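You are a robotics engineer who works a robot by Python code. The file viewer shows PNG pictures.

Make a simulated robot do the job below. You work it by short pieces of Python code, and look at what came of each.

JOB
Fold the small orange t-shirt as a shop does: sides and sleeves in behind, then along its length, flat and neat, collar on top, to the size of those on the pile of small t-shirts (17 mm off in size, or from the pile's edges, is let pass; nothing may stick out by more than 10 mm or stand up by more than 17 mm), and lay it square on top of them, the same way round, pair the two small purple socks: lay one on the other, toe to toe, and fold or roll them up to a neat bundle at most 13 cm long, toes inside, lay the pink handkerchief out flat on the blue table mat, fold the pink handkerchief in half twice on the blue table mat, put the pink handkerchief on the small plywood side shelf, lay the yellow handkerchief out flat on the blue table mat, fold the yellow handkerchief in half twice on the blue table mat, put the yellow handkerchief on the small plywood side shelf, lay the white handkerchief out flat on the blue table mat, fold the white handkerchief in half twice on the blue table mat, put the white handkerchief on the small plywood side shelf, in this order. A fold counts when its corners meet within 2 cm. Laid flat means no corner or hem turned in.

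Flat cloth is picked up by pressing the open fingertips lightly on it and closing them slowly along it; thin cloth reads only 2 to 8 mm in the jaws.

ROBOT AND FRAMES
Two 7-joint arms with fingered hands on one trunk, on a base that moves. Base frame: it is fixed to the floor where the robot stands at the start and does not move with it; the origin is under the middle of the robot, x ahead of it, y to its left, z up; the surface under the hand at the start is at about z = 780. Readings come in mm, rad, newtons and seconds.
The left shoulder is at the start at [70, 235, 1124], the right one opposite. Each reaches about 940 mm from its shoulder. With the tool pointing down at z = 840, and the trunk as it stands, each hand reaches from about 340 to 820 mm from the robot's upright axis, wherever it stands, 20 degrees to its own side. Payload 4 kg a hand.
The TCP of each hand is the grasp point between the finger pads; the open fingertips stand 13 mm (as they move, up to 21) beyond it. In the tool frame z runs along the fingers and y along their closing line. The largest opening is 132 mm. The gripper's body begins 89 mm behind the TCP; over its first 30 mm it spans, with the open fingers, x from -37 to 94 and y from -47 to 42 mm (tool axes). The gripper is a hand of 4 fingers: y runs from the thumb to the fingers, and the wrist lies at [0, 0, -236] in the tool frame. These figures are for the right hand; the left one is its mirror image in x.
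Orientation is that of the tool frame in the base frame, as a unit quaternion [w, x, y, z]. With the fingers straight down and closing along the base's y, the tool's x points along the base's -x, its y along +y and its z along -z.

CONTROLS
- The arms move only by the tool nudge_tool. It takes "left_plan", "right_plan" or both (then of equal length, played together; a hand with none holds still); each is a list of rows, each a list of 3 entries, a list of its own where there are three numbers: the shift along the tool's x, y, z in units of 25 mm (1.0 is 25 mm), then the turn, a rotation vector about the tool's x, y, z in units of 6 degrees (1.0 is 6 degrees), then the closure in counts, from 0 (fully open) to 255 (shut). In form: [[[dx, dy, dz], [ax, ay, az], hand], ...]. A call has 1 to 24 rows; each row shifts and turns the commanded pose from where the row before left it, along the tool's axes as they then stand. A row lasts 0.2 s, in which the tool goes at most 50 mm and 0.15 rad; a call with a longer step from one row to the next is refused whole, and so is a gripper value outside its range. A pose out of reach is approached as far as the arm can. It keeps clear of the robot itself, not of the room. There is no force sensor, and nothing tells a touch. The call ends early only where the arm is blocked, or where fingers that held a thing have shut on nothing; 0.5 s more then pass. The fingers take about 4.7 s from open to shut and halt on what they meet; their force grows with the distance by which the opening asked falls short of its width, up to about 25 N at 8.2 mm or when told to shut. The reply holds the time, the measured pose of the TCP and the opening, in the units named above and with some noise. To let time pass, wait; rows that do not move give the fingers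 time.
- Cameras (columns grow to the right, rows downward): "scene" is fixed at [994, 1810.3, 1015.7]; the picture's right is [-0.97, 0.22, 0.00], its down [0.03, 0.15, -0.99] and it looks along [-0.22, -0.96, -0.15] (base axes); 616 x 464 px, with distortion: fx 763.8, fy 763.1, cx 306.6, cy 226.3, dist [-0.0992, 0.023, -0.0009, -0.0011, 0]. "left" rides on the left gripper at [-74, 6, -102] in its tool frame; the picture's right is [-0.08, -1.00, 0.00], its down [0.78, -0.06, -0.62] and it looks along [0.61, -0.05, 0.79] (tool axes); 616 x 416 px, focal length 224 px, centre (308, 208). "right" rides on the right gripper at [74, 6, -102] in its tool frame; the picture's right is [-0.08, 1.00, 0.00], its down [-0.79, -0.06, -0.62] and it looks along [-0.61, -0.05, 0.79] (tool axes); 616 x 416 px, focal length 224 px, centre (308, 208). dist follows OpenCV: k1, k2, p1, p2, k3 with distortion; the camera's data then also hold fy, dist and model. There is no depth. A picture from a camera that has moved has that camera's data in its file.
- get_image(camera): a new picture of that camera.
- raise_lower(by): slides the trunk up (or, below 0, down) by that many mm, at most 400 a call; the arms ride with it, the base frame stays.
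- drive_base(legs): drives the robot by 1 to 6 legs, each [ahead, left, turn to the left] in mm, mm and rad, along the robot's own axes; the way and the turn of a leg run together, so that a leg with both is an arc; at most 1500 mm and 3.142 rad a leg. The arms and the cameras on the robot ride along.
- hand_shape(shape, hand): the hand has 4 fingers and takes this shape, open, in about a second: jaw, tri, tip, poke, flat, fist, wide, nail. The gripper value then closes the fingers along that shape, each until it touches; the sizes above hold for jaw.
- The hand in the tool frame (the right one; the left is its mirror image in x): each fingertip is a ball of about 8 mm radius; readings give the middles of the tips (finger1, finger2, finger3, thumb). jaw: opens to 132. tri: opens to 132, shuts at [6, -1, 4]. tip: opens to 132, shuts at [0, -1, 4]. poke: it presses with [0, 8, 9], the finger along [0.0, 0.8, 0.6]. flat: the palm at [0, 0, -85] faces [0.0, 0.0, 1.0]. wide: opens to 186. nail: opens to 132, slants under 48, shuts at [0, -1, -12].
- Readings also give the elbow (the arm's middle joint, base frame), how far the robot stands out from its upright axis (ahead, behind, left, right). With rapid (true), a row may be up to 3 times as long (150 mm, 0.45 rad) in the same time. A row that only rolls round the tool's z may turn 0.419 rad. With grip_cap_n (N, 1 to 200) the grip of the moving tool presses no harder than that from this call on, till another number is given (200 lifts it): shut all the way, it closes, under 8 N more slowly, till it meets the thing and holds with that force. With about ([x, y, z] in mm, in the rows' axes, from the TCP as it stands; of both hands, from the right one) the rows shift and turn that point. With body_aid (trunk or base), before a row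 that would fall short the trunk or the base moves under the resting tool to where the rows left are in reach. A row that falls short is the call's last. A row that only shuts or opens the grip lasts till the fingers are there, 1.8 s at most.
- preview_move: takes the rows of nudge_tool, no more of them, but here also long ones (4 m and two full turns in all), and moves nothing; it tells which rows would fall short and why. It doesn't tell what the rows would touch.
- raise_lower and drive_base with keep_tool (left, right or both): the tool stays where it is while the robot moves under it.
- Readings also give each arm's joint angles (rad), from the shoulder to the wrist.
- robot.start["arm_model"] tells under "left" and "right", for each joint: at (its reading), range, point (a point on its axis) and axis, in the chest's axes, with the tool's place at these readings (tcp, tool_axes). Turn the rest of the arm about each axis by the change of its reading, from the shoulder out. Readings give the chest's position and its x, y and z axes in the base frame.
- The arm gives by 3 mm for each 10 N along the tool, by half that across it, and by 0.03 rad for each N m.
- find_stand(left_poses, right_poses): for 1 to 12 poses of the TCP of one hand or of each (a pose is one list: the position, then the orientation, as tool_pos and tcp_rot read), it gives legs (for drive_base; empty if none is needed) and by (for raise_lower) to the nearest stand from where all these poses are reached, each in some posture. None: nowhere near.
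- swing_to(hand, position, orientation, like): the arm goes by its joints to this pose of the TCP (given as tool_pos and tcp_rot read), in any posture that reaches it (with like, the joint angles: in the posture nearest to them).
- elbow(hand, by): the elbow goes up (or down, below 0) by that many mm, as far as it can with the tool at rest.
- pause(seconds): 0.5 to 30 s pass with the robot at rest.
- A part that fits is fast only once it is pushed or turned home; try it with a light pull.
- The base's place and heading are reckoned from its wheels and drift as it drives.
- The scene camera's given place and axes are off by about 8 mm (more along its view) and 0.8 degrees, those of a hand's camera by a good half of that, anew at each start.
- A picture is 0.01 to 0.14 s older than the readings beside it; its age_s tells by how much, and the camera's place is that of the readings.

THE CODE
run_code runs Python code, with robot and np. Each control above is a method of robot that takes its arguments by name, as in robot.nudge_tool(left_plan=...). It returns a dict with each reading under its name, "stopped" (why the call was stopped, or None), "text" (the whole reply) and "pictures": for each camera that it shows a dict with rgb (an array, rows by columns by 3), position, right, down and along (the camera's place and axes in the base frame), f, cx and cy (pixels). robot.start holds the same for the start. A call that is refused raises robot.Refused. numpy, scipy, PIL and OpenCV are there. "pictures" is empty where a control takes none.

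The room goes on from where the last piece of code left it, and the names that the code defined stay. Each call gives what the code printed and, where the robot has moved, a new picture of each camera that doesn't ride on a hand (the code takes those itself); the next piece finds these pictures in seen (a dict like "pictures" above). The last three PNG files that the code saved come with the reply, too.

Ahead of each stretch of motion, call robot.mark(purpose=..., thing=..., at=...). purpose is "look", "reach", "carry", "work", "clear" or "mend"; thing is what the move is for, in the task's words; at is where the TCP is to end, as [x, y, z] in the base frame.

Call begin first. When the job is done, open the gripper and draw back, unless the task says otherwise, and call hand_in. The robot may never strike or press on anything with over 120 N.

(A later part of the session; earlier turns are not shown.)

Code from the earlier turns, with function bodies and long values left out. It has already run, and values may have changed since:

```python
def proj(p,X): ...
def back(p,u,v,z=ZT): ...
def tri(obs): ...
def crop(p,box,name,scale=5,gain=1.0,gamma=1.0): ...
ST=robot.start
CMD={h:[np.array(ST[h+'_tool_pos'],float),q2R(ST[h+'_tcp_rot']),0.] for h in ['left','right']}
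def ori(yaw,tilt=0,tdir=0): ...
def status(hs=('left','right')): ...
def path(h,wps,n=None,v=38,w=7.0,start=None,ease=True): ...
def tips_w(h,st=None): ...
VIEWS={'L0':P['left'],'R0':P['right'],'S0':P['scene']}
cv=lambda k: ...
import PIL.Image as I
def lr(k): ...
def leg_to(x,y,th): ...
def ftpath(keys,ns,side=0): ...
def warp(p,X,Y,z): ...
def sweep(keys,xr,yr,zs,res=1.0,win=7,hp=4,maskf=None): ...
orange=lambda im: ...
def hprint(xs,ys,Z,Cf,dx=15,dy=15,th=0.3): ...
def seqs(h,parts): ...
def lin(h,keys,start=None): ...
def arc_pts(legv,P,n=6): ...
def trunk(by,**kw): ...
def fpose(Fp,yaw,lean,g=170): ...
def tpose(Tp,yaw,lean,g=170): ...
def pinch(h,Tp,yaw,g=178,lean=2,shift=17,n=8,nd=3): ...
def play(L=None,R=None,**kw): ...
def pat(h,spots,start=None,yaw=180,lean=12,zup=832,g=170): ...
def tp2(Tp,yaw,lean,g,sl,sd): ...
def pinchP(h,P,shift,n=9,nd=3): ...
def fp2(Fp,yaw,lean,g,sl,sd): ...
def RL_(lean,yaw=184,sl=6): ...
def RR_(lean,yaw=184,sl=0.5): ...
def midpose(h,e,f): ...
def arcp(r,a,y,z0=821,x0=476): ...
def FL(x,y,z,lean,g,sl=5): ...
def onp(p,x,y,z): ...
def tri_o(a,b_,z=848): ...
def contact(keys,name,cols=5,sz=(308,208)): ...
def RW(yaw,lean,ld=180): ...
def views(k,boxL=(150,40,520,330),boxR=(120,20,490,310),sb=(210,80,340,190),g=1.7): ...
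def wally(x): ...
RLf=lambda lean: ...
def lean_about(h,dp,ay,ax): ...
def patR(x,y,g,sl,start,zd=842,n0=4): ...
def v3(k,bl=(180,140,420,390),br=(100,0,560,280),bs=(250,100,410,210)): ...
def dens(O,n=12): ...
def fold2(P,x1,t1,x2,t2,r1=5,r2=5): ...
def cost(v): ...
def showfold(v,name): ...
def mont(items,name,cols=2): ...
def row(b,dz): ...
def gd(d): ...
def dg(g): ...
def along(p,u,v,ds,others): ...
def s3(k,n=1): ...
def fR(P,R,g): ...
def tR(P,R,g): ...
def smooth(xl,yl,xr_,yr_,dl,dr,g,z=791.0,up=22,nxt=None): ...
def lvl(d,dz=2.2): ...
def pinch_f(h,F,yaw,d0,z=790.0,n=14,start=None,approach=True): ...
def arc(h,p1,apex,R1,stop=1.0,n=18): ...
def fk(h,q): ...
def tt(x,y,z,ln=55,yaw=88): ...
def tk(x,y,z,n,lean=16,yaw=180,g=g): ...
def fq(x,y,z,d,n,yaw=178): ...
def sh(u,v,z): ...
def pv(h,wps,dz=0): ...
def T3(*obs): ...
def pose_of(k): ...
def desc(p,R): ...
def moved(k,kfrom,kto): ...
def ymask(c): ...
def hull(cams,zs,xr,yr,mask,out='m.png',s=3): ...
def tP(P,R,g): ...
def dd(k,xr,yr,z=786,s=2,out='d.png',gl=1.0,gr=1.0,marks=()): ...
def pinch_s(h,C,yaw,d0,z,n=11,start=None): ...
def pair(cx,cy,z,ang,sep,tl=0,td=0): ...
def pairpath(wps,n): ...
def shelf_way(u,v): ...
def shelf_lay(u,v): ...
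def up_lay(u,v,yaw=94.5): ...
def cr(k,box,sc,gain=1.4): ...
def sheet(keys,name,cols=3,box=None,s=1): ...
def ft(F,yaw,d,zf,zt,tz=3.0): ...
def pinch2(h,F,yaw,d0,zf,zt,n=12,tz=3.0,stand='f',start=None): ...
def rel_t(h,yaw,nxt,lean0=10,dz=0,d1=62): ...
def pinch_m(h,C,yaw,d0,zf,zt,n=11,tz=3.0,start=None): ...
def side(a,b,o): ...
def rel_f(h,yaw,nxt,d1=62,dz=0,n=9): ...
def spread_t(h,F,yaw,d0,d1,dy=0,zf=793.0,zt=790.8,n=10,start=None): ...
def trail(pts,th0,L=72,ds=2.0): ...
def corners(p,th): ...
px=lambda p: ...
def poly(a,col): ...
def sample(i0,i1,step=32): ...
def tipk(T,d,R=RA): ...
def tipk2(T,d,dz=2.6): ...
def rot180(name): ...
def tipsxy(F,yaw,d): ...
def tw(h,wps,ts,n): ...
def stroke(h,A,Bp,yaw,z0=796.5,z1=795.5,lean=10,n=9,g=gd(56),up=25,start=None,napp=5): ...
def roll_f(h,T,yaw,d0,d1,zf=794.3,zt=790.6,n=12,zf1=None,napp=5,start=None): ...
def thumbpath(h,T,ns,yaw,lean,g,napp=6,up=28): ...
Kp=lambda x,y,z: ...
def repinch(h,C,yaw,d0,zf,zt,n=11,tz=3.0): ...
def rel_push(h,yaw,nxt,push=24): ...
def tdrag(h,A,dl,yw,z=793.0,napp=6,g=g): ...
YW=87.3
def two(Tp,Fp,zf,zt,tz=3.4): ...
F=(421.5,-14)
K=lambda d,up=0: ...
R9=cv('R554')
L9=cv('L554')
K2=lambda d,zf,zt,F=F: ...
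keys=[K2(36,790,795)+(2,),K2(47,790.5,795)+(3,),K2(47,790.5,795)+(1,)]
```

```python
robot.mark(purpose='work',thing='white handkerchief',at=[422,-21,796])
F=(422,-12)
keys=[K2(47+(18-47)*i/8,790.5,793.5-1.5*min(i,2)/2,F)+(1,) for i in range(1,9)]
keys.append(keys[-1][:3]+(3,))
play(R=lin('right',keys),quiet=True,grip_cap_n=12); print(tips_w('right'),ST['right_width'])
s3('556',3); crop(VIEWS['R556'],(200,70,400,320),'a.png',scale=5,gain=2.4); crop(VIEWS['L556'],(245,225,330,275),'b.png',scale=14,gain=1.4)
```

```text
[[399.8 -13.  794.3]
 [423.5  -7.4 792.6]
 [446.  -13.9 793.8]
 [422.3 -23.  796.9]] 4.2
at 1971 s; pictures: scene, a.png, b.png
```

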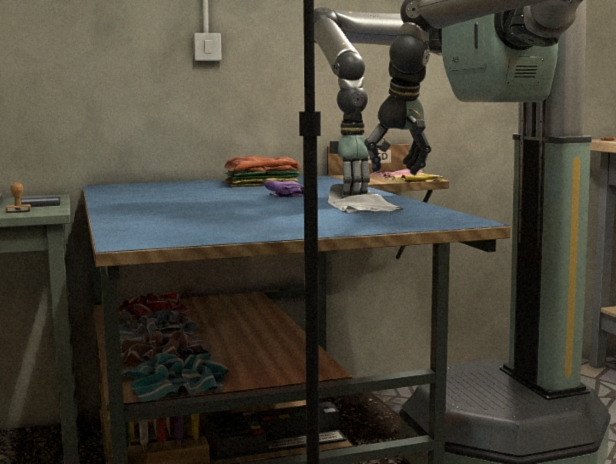

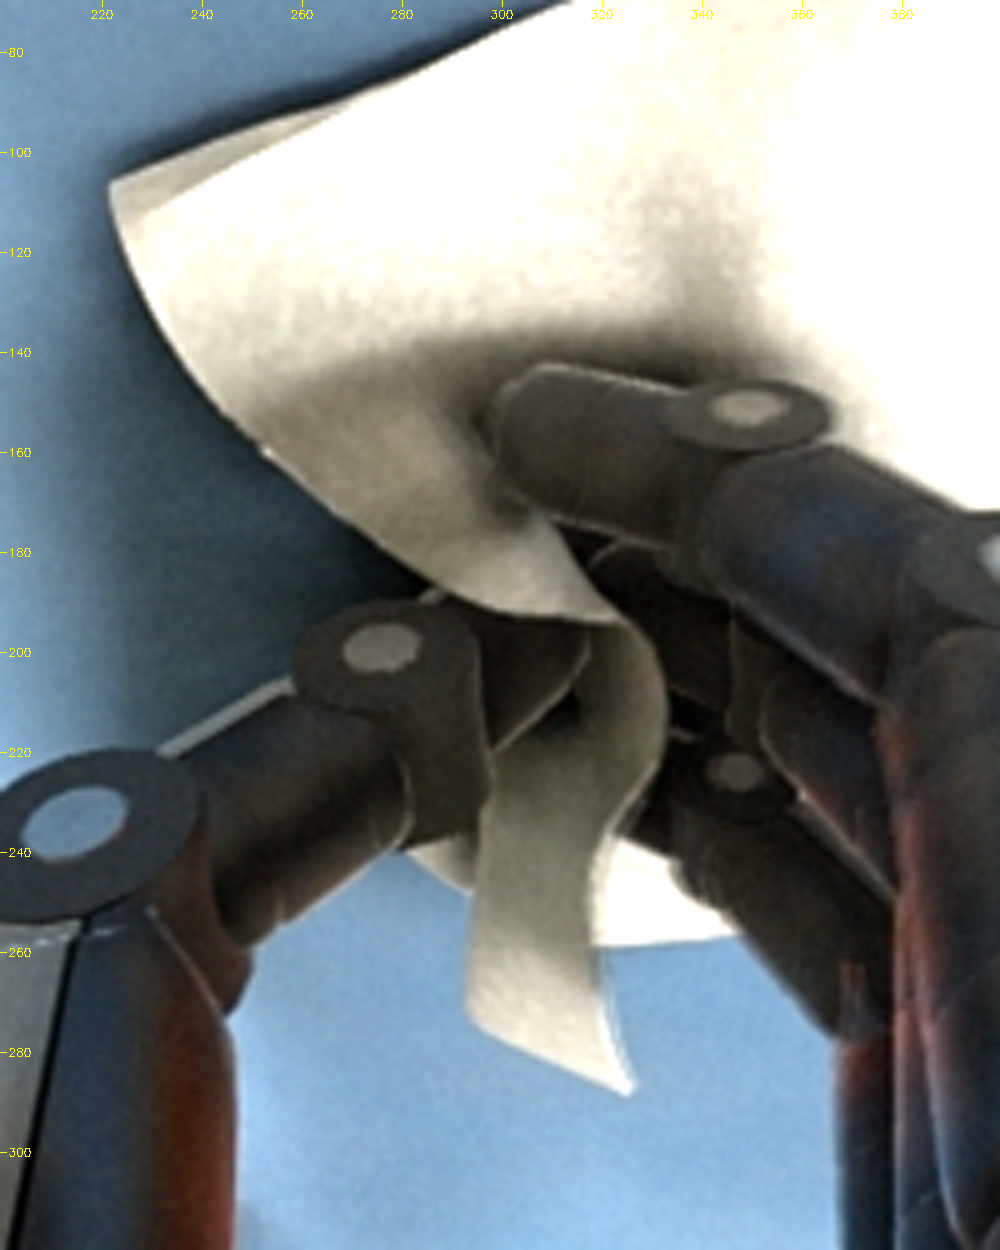

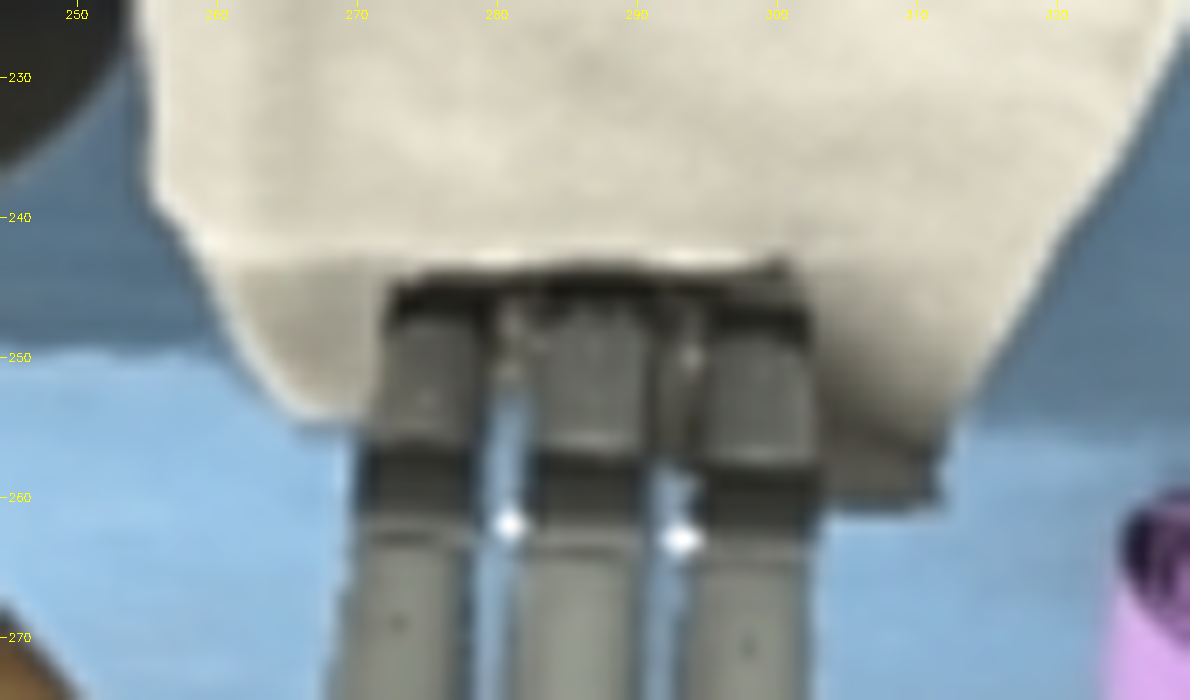

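```python
robot.mark(purpose='work',thing='white handkerchief',at=[423,-8,828])
P0,R0,_=CMD['right']
play(R=path('right',[((423,-8,830),ori(YW),255)],n=5),quiet=True); print(ST['right_width'])
s3('557',3); crop(VIEWS['R557'],(180,50,420,320),'a.png',scale=4,gain=2.2); crop(VIEWS['S557'],(318,170,398,215),'c.png',scale=15,gain=1.5)
```

```text
0.0
at 1977 s; pictures: scene, a.png, c.png
```

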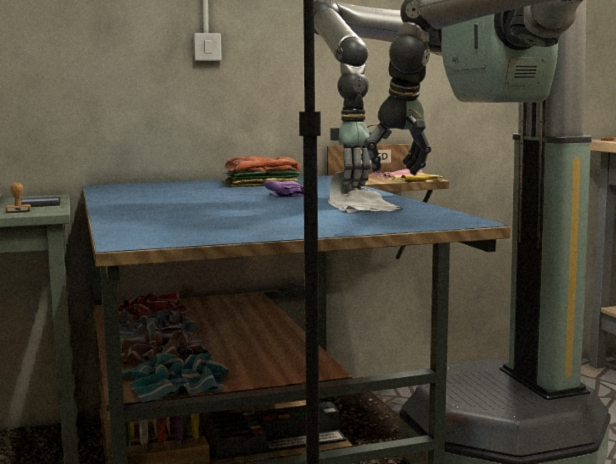

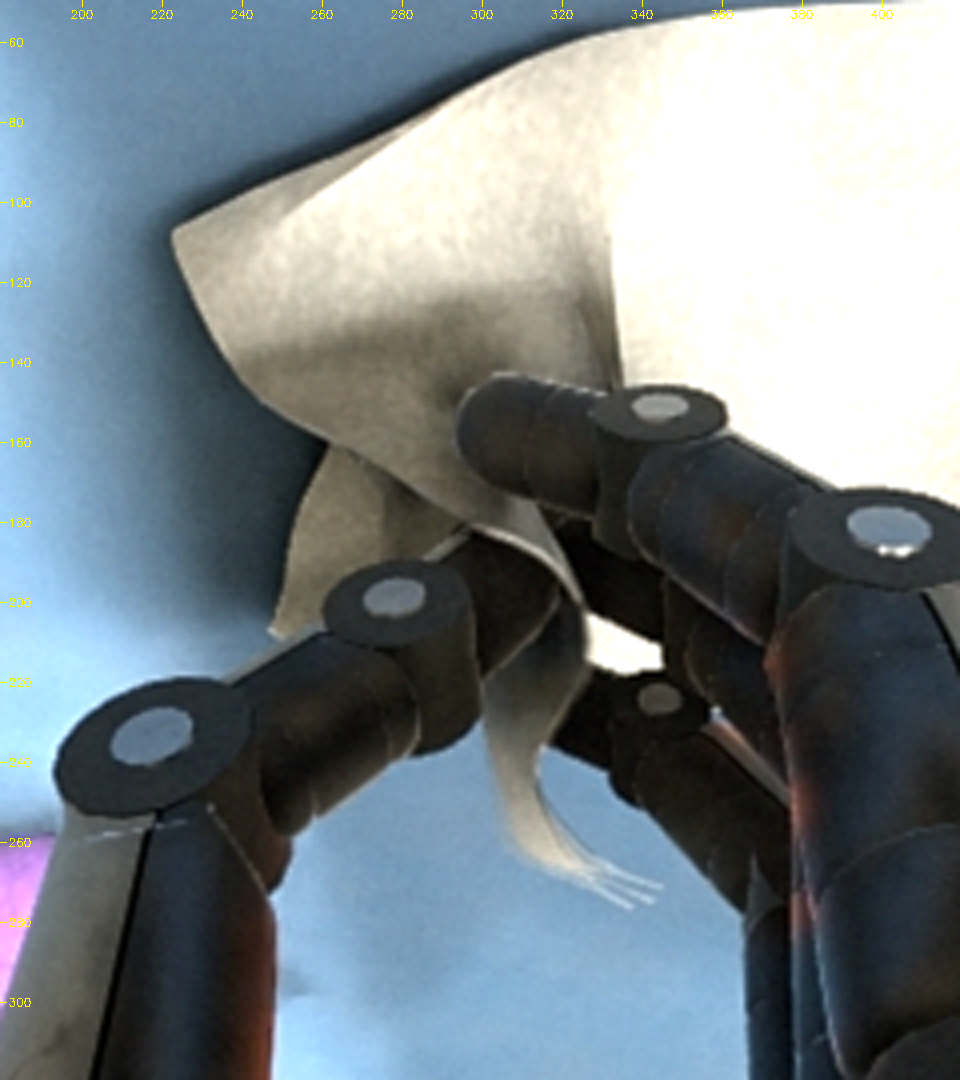

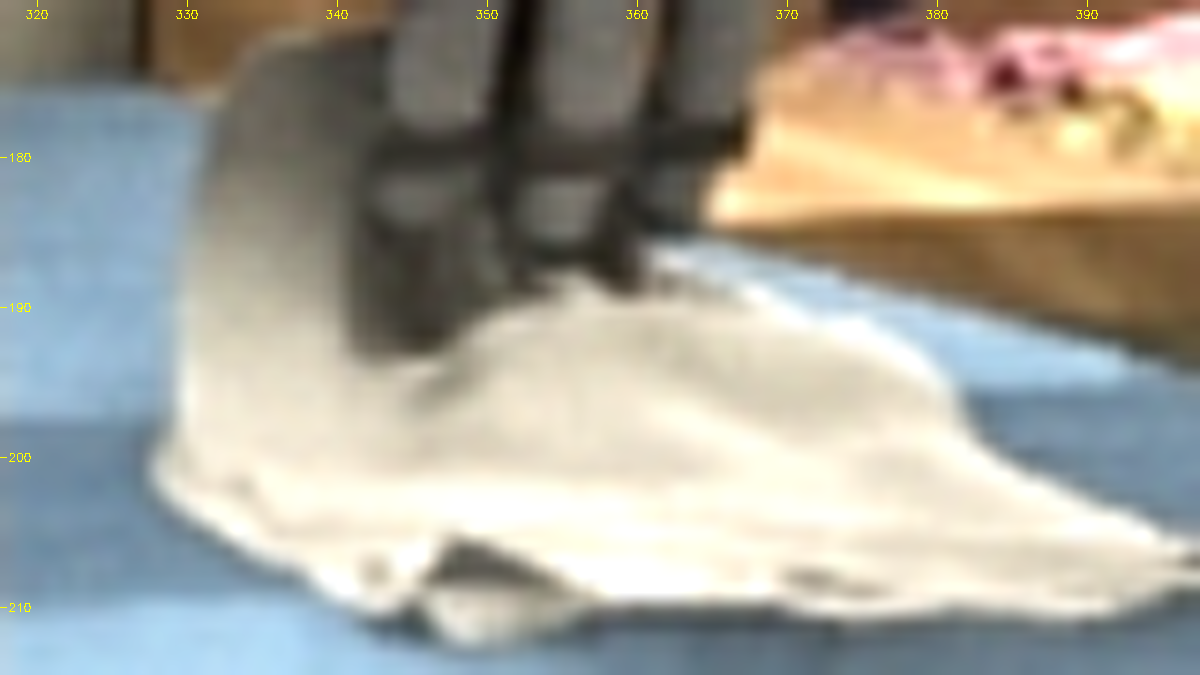

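```python
import time
status()
s3('558',3) if False else None
```

```text
left pos [439.6 331.5 899.9] err [-0.4  1.5 -0.1] rot err deg [0.3 0.  0. ] w 54.6 g 144.88636363636363 
   q [1.986, 1.23, -2.112, 2.035, -1.105, 0.321, -0.784] elbow [180.1, 587.9, 1251.9] 
   tips [[-23.1, 36.5, 5.6], [0.2, 35.8, 6.2], [23.1, 36.4, 4.5], [0.0, -36.7, 4.1]]
right pos [423.9  -7.  831.5] err [0.9 1.  1.5] rot err deg [ 0.2 -0.2  0.1] w 0.0 g 255 
   q [1.766, 0.297, -2.004, 2.009, -1.152, 0.0, 1.754] elbow [409.9, -269.0, 1263.0] 
   tips [[23.4, 1.8, 3.1], [-0.3, 12.8, 5.4], [-24.0, 3.4, 1.5], [0.0, -2.4, 0.9]]
t 1972.0 base [-7.8, 25.6, 0.033] chest [9.5, 29.4, 1210.8] stopped None
(k, n=1)
at 1977 s; pictures: none, as the robot has not moved
```

```python
s3('558')
lr('558')
dd('558',(320,560),(-120,260),z=786,s=2.5)
```

```text
at 1981 s; pictures: lr.png, d.png
```

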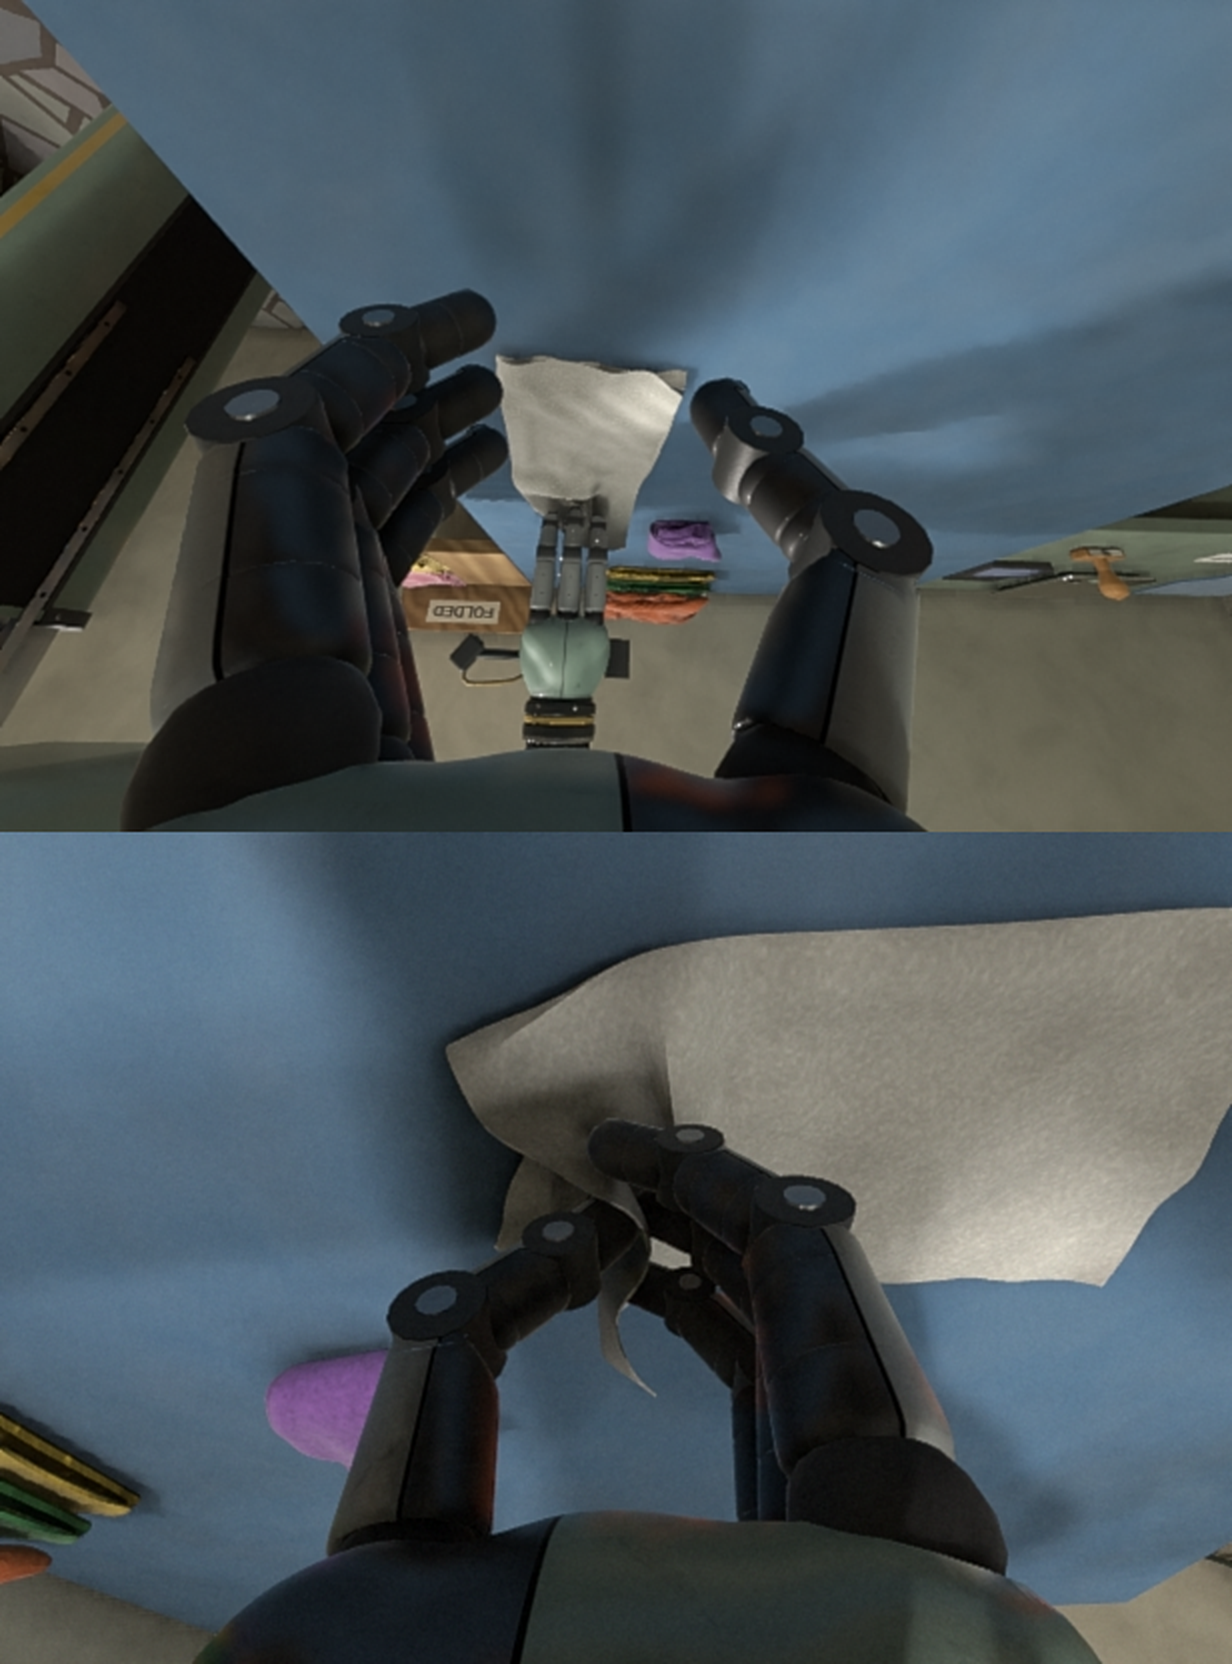

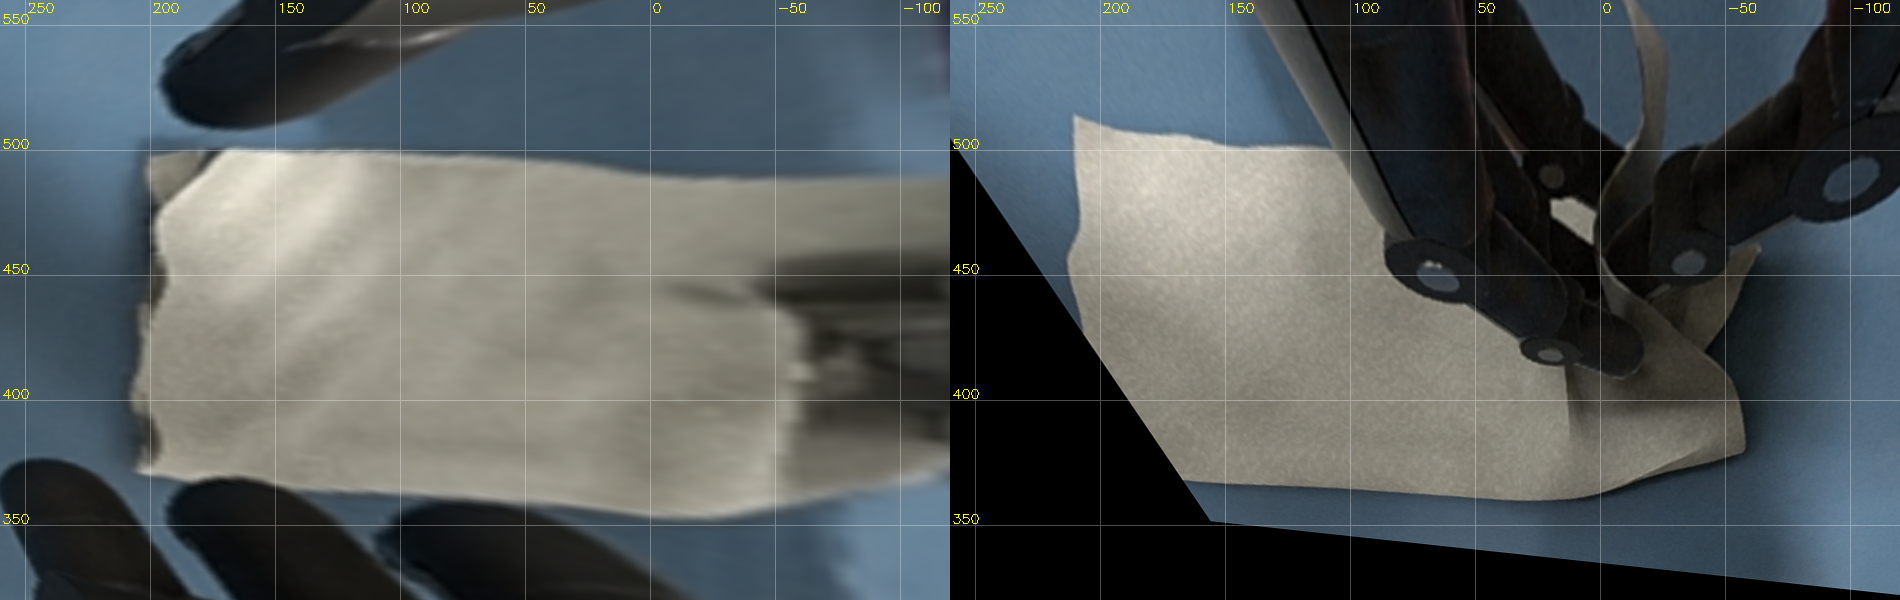

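```python
h='right'; YW=87.3
e=np.array([np.cos(np.radians(YW)),np.sin(np.radians(YW))])
F=np.array([422.8,-14.0])
robot.mark(purpose='mend',thing='white handkerchief',at=[424,40,865])
k0=ft(F,YW,18,797,799,3.4)
s=path(h,[k0],n=5)
keys=[ft(F,YW,32,795,798,3.4)+(3,),ft(F,YW,55,794,798,3.4)+(4,),ft(F,YW,80,794,799,3.4)+(4,),ft(F,YW,88,806,812,3.4)+(2,)]
s+=lin(h,keys,start=k0)
s+=path(h,[(np.array([422,-30,845.]),ori(YW),gd(90)),(np.array([424,40,865.]),ori(YW),gd(90))],n=7,start=keys[-1][:3])
play(R=s)
s3('559'); lr('559'); dd('559',(320,560),(-120,260),z=786,s=2.5)
```

```text
right pos [424.9  41.3 865.6] err [0.9 1.3 0.6] rot err deg [ 0.2 -0.2  0.2] w 71.8 g 115.90909090909092 
   q [1.812, 0.182, -1.925, 1.943, -1.196, 0.093, 1.819] elbow [412.1, -228.1, 1282.1] 
   tips [[23.2, 43.3, 5.2], [-0.1, 43.7, 5.1], [-23.5, 44.0, 5.5], [-0.3, -44.7, 4.2]]
t 1987.4 base [-7.8, 25.6, 0.033] chest [9.6, 30.0, 1211.1] stopped None
at 1987 s; pictures: scene, lr.png, d.png
```

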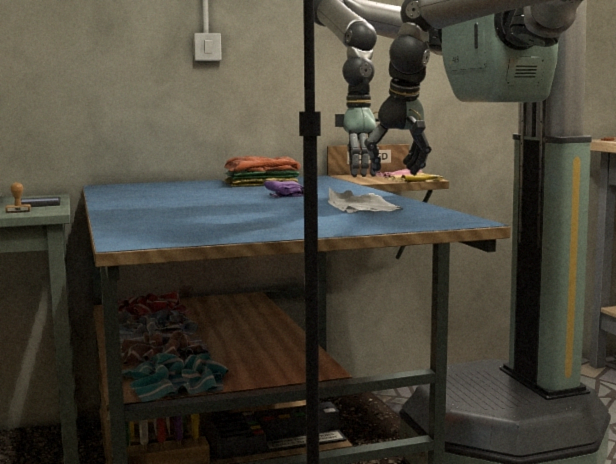

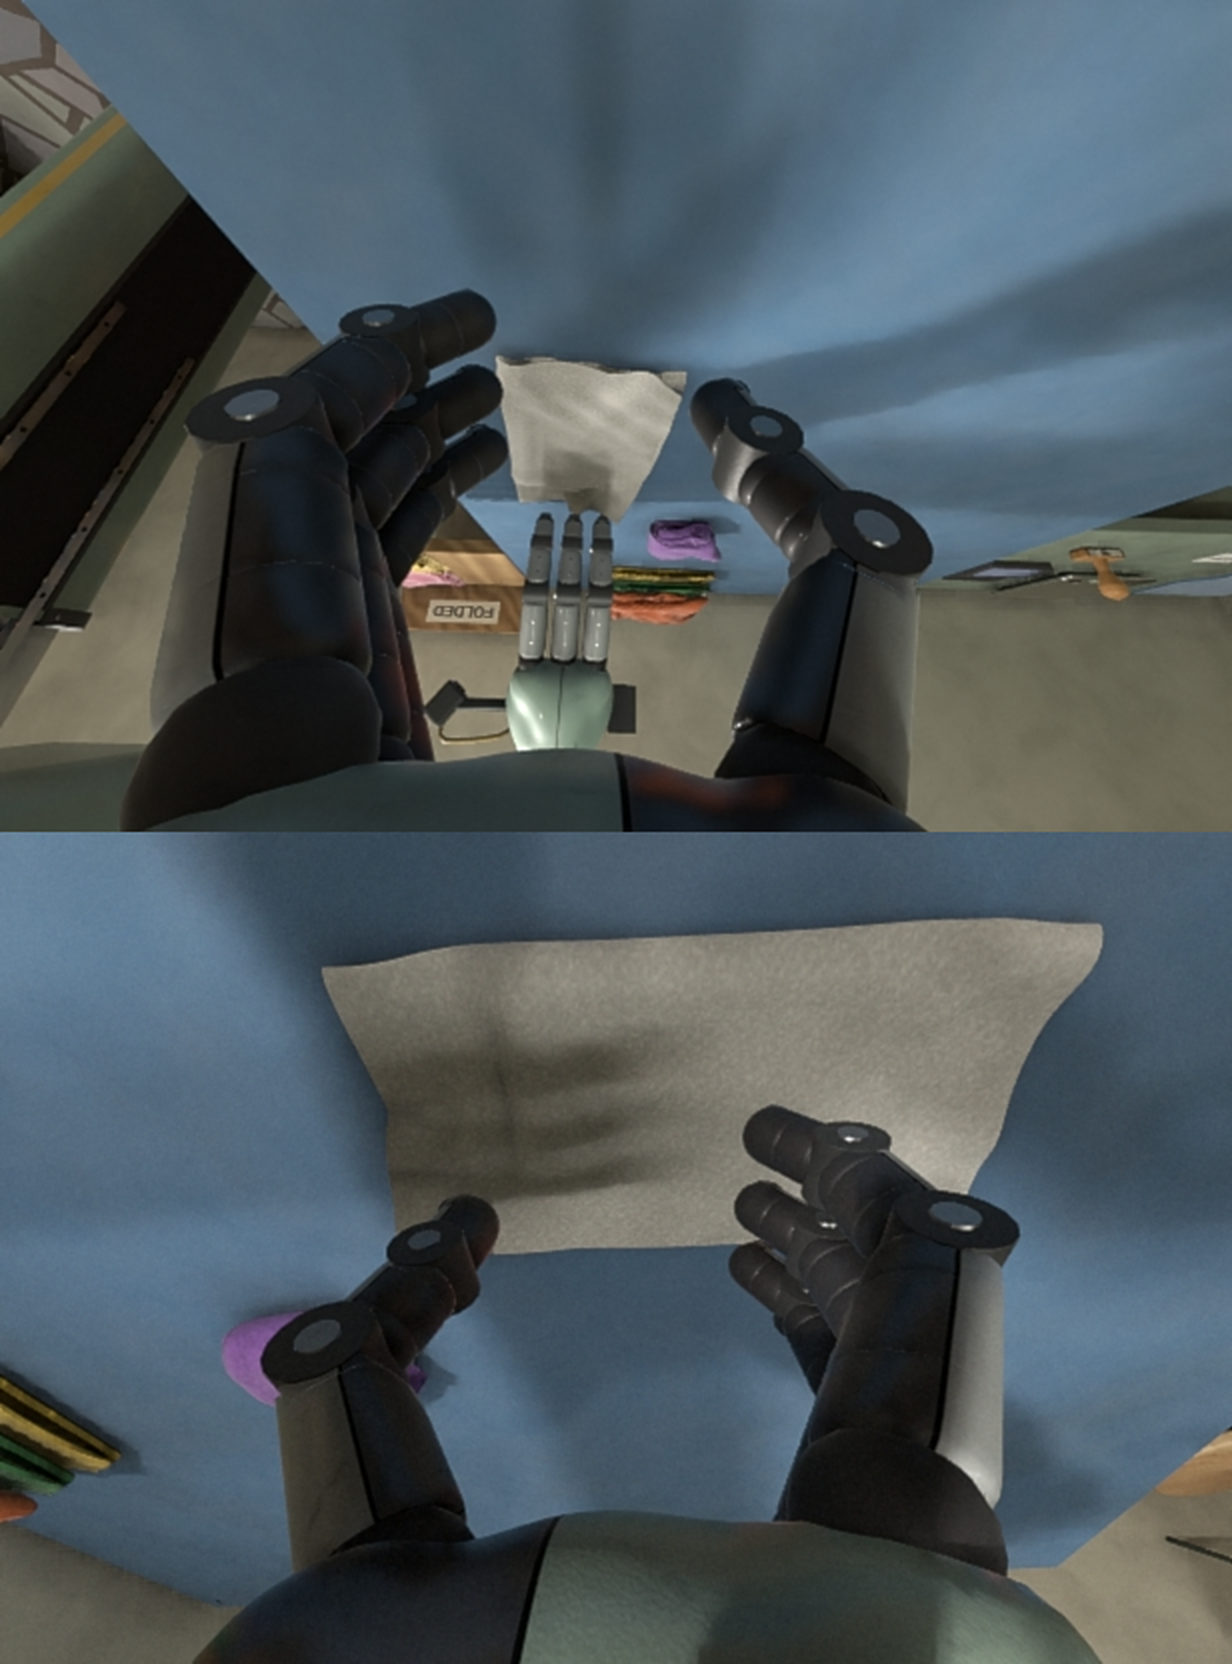

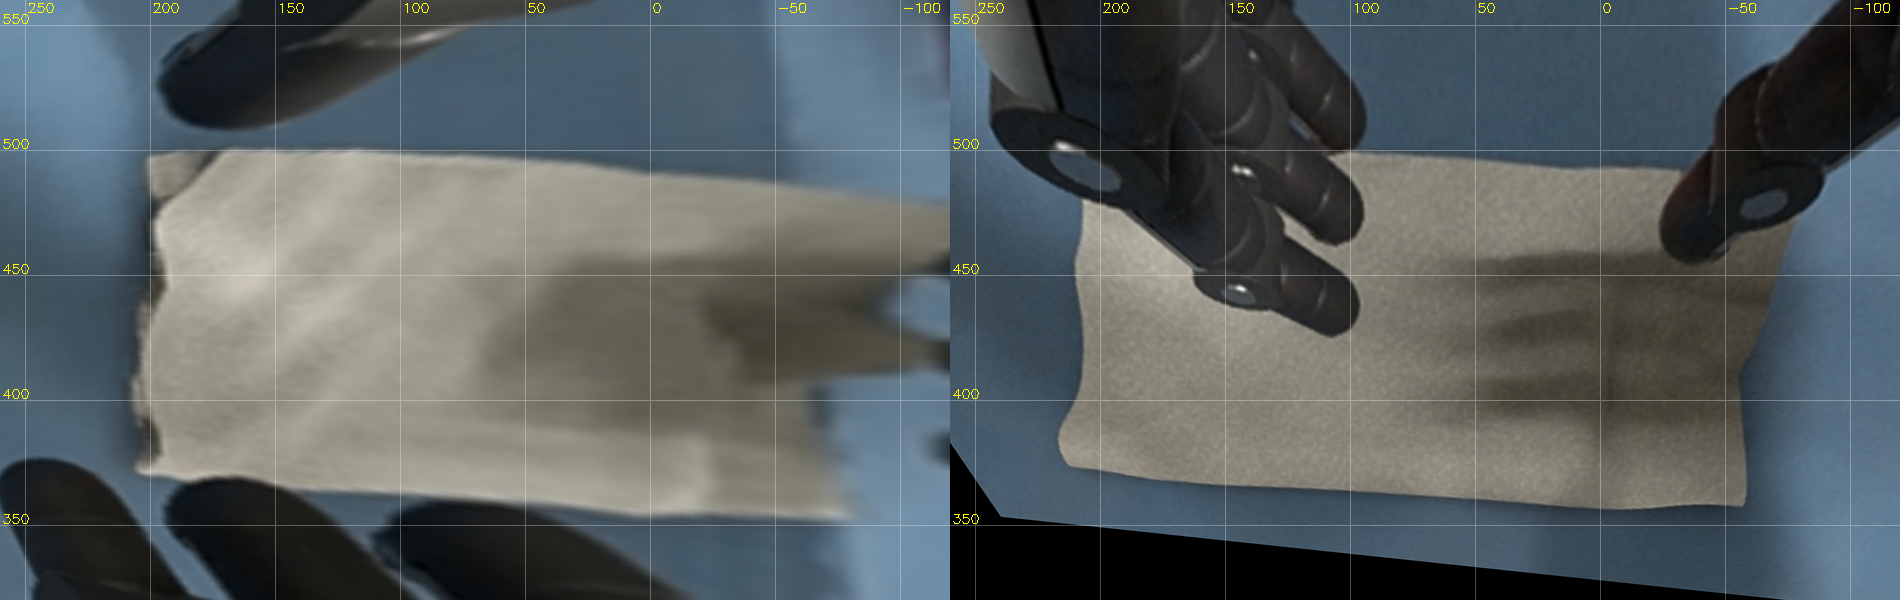

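```python
s3('559',4)
def cr(key,box,s):
    im=I.fromarray(VIEWS[key]['rgb'].astype(np.uint8)).crop(box); return im.resize((im.width*s,im.height*s),I.LANCZOS)
cr('L559',(230,165,360,275),9).save('a.png')
cr('S559',(300,170,420,230),10).save('b.png')
```

```text
at 1987 s; pictures: a.png, b.png
```

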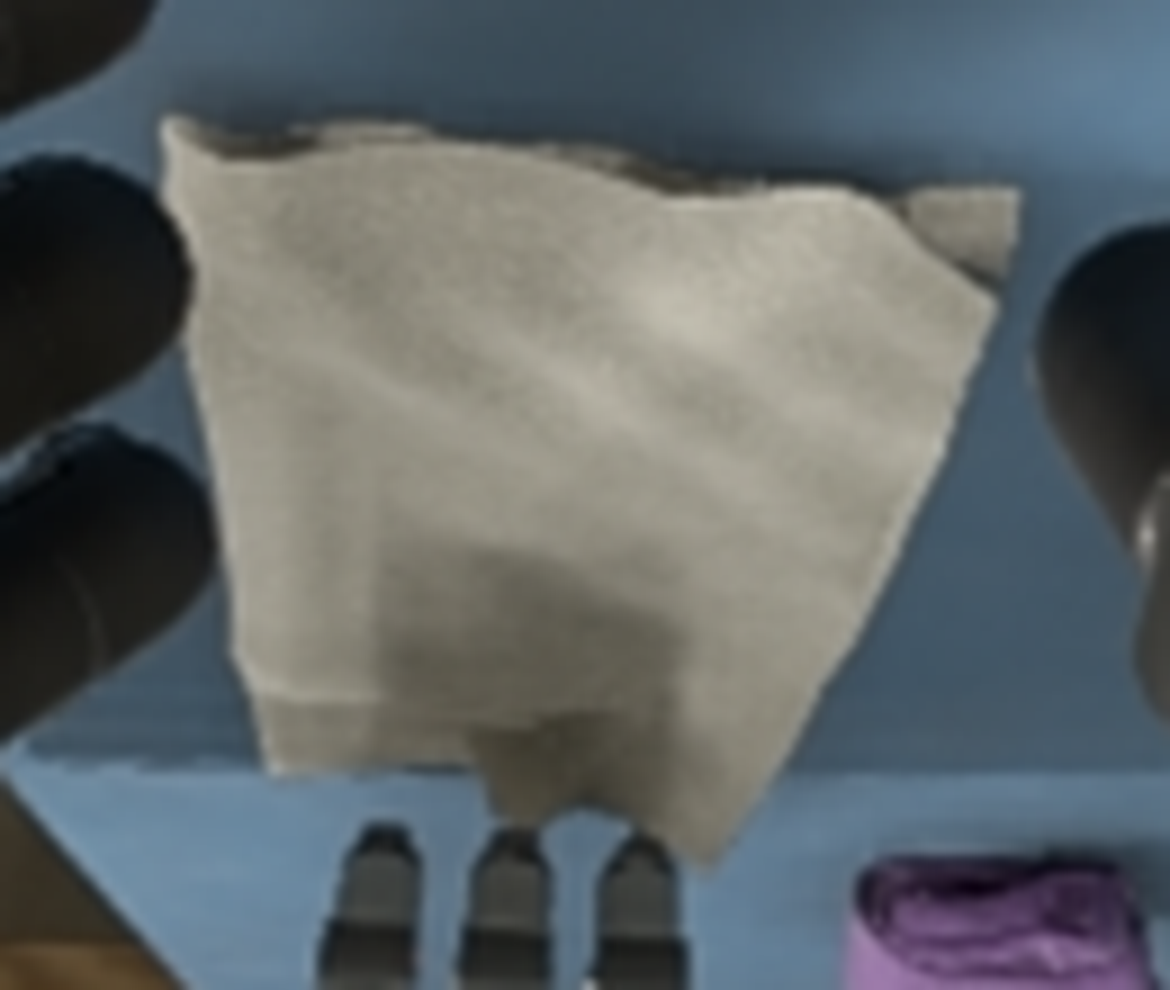

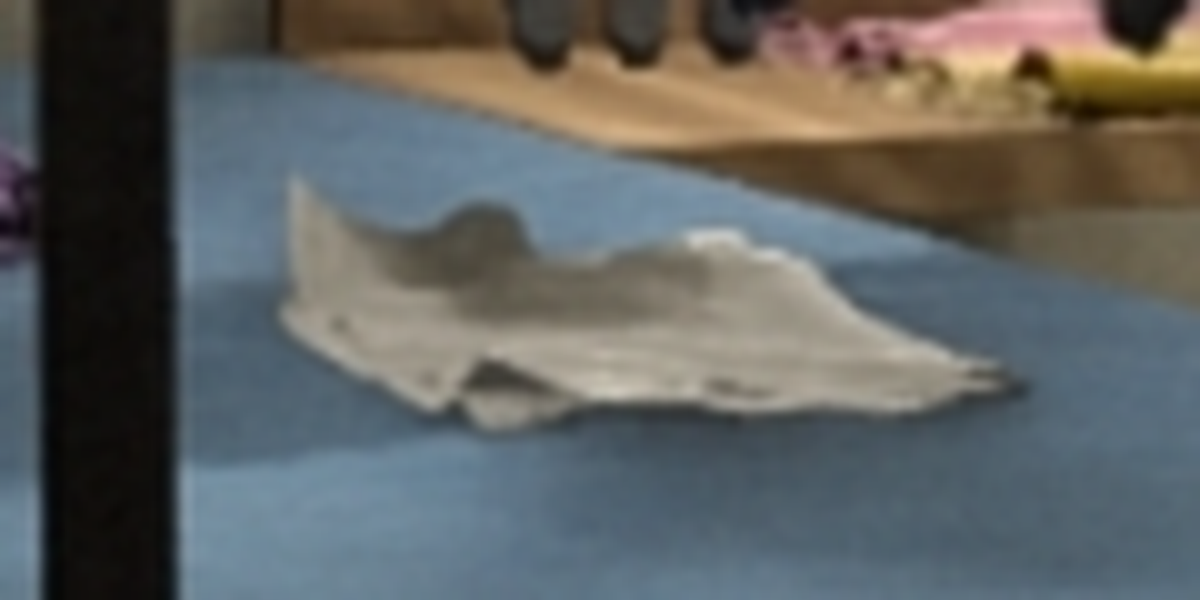

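```python
X,r=tri([(VIEWS['L559'],230+708/9-0.5,165+862/9-0.5),(VIEWS['S559'],300+29.5-0.5,170+17.6-0.5)]); print('D',X,r)
robot.mark(purpose='mend',thing='white handkerchief',at=[459,-75,795])
g0=gd(80)
a=fpose((459,-36,838),YW,9,g0)
s=path(h,[a],n=7)
keys=[fpose((459,-38,816),YW,9,g0)+(2,),fpose((459,-43,800),YW,9,g0)+(2,),fpose((459,-45,790.0),YW,9,g0)+(3,),fpose((459,-45,790.0),YW,9,g0)+(4,),fpose((459,-45,815),YW,9,g0)+(2,)]
s+=lin(h,keys,start=a)
s+=path(h,[(np.array([445,-40,850.]),ori(YW),gd(90)),(np.array([424,66,865.]),ori(YW),gd(90))],n=8,start=keys[-1][:3])
play(R=s)
s3('560',3); dd('560',(320,560),(-120,260),z=786,s=2.5)
cr('L560',(230,165,360,275),7).save('_1.png'); cr('S560',(300,170,420,230),8).save('_2.png'); side('_1.png','_2.png','a.png')
```

```text
D [ 475.9 -142.8  798.6] [array([2. , 3.9]), array([2.4, 3.5])]
right pos [424.8  67.  866.1] err [0.8 1.  1.1] rot err deg [ 0.3 -0.2 -0. ] w 71.0 g 115.90909090909092 
   q [1.798, 0.115, -1.906, 1.881, -1.206, 0.105, 1.833] elbow [413.0, -205.0, 1279.0] 
   tips [[23.2, 43.3, 5.2], [-0.2, 44.5, 5.6], [-23.5, 44.0, 5.5], [-0.3, -44.7, 4.2]]
t 1994.0 base [-7.8, 25.6, 0.033] chest [9.7, 29.8, 1211.8] stopped None
at 1994 s; pictures: scene, d.png, a.png
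```

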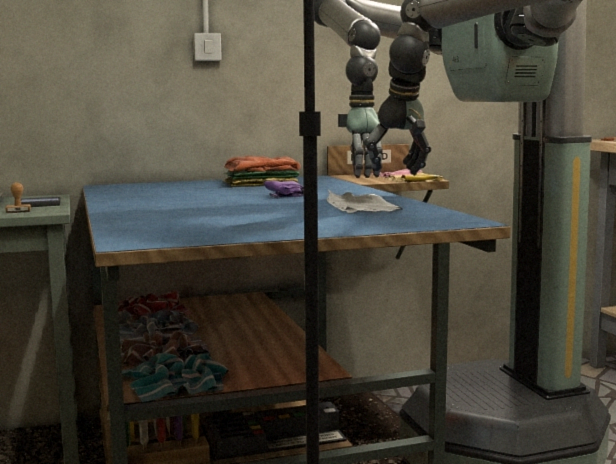

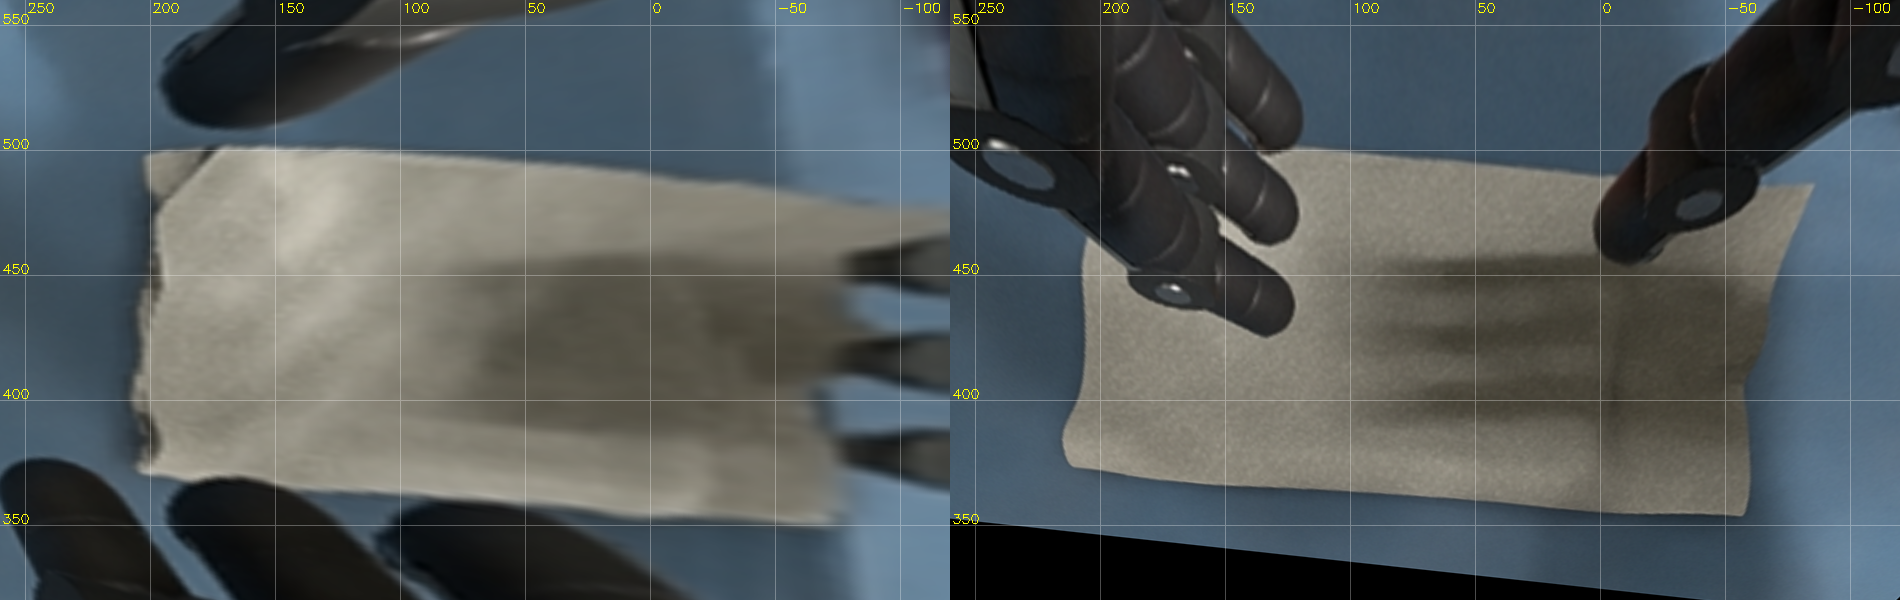

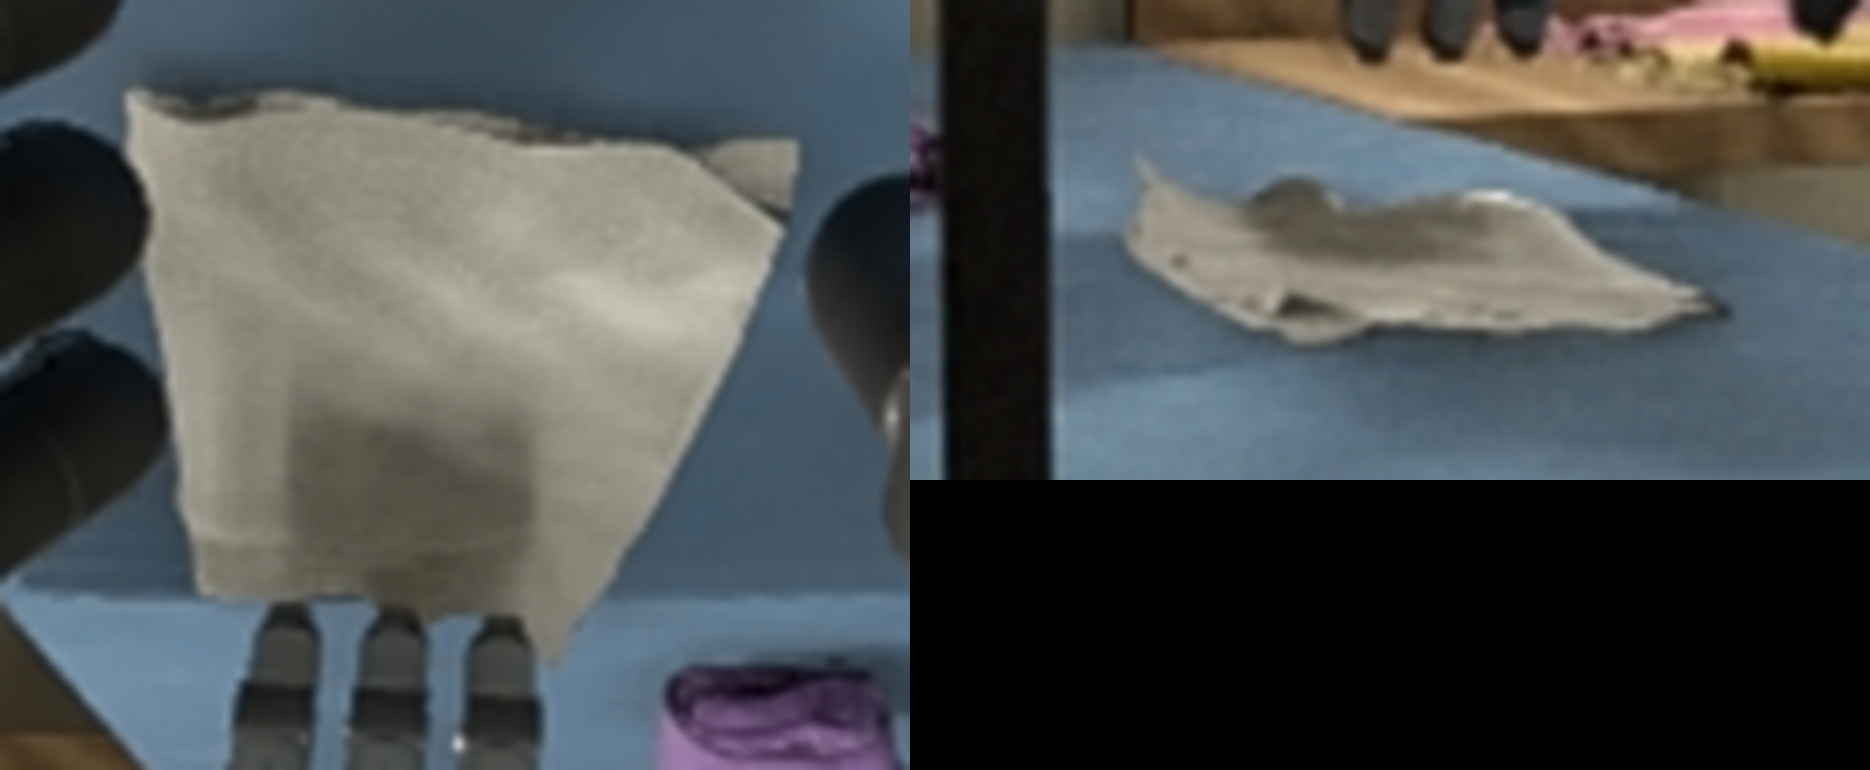

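```python
R_=VIEWS['R560']; L_=VIEWS['L560']
def t2(pr,ul,vl):
    uv=proj(R_,np.array([pr[0],pr[1],786.])); X,r=tri([(R_,uv[0],uv[1]),(L_,ul,vl)]); return X.round(1),r
print('D',t2((486,-85),230+558/7-.5,165+665/7-.5))
print('F1',t2((354,-57),230+200/7-.5,165+595/7-.5))
print('F2',t2((374,212),230+128/7-.5,165+92/7-.5))
print('B',back(L_,230+800/7-.5,165+138/7-.5,786))
crop(R_,(90,40,330,230),'a.png',scale=6,gain=1.3)
```

```text
D (array([467.3, -62.8, 811.4]), [array([-0. ,  0.3]), array([-0.1, -0.1])])
F1 (array([352.8, -46.2, 800.3]), [array([-0.4, -1.7]), array([0.4, 0.1])])
F2 (array([370.7, 206.5, 794.2]), [array([ 2.6, -4.5]), array([1.8, 0.3])])
B [493.8 195.8 786. ]
at 1994 s; pictures: a.png
```

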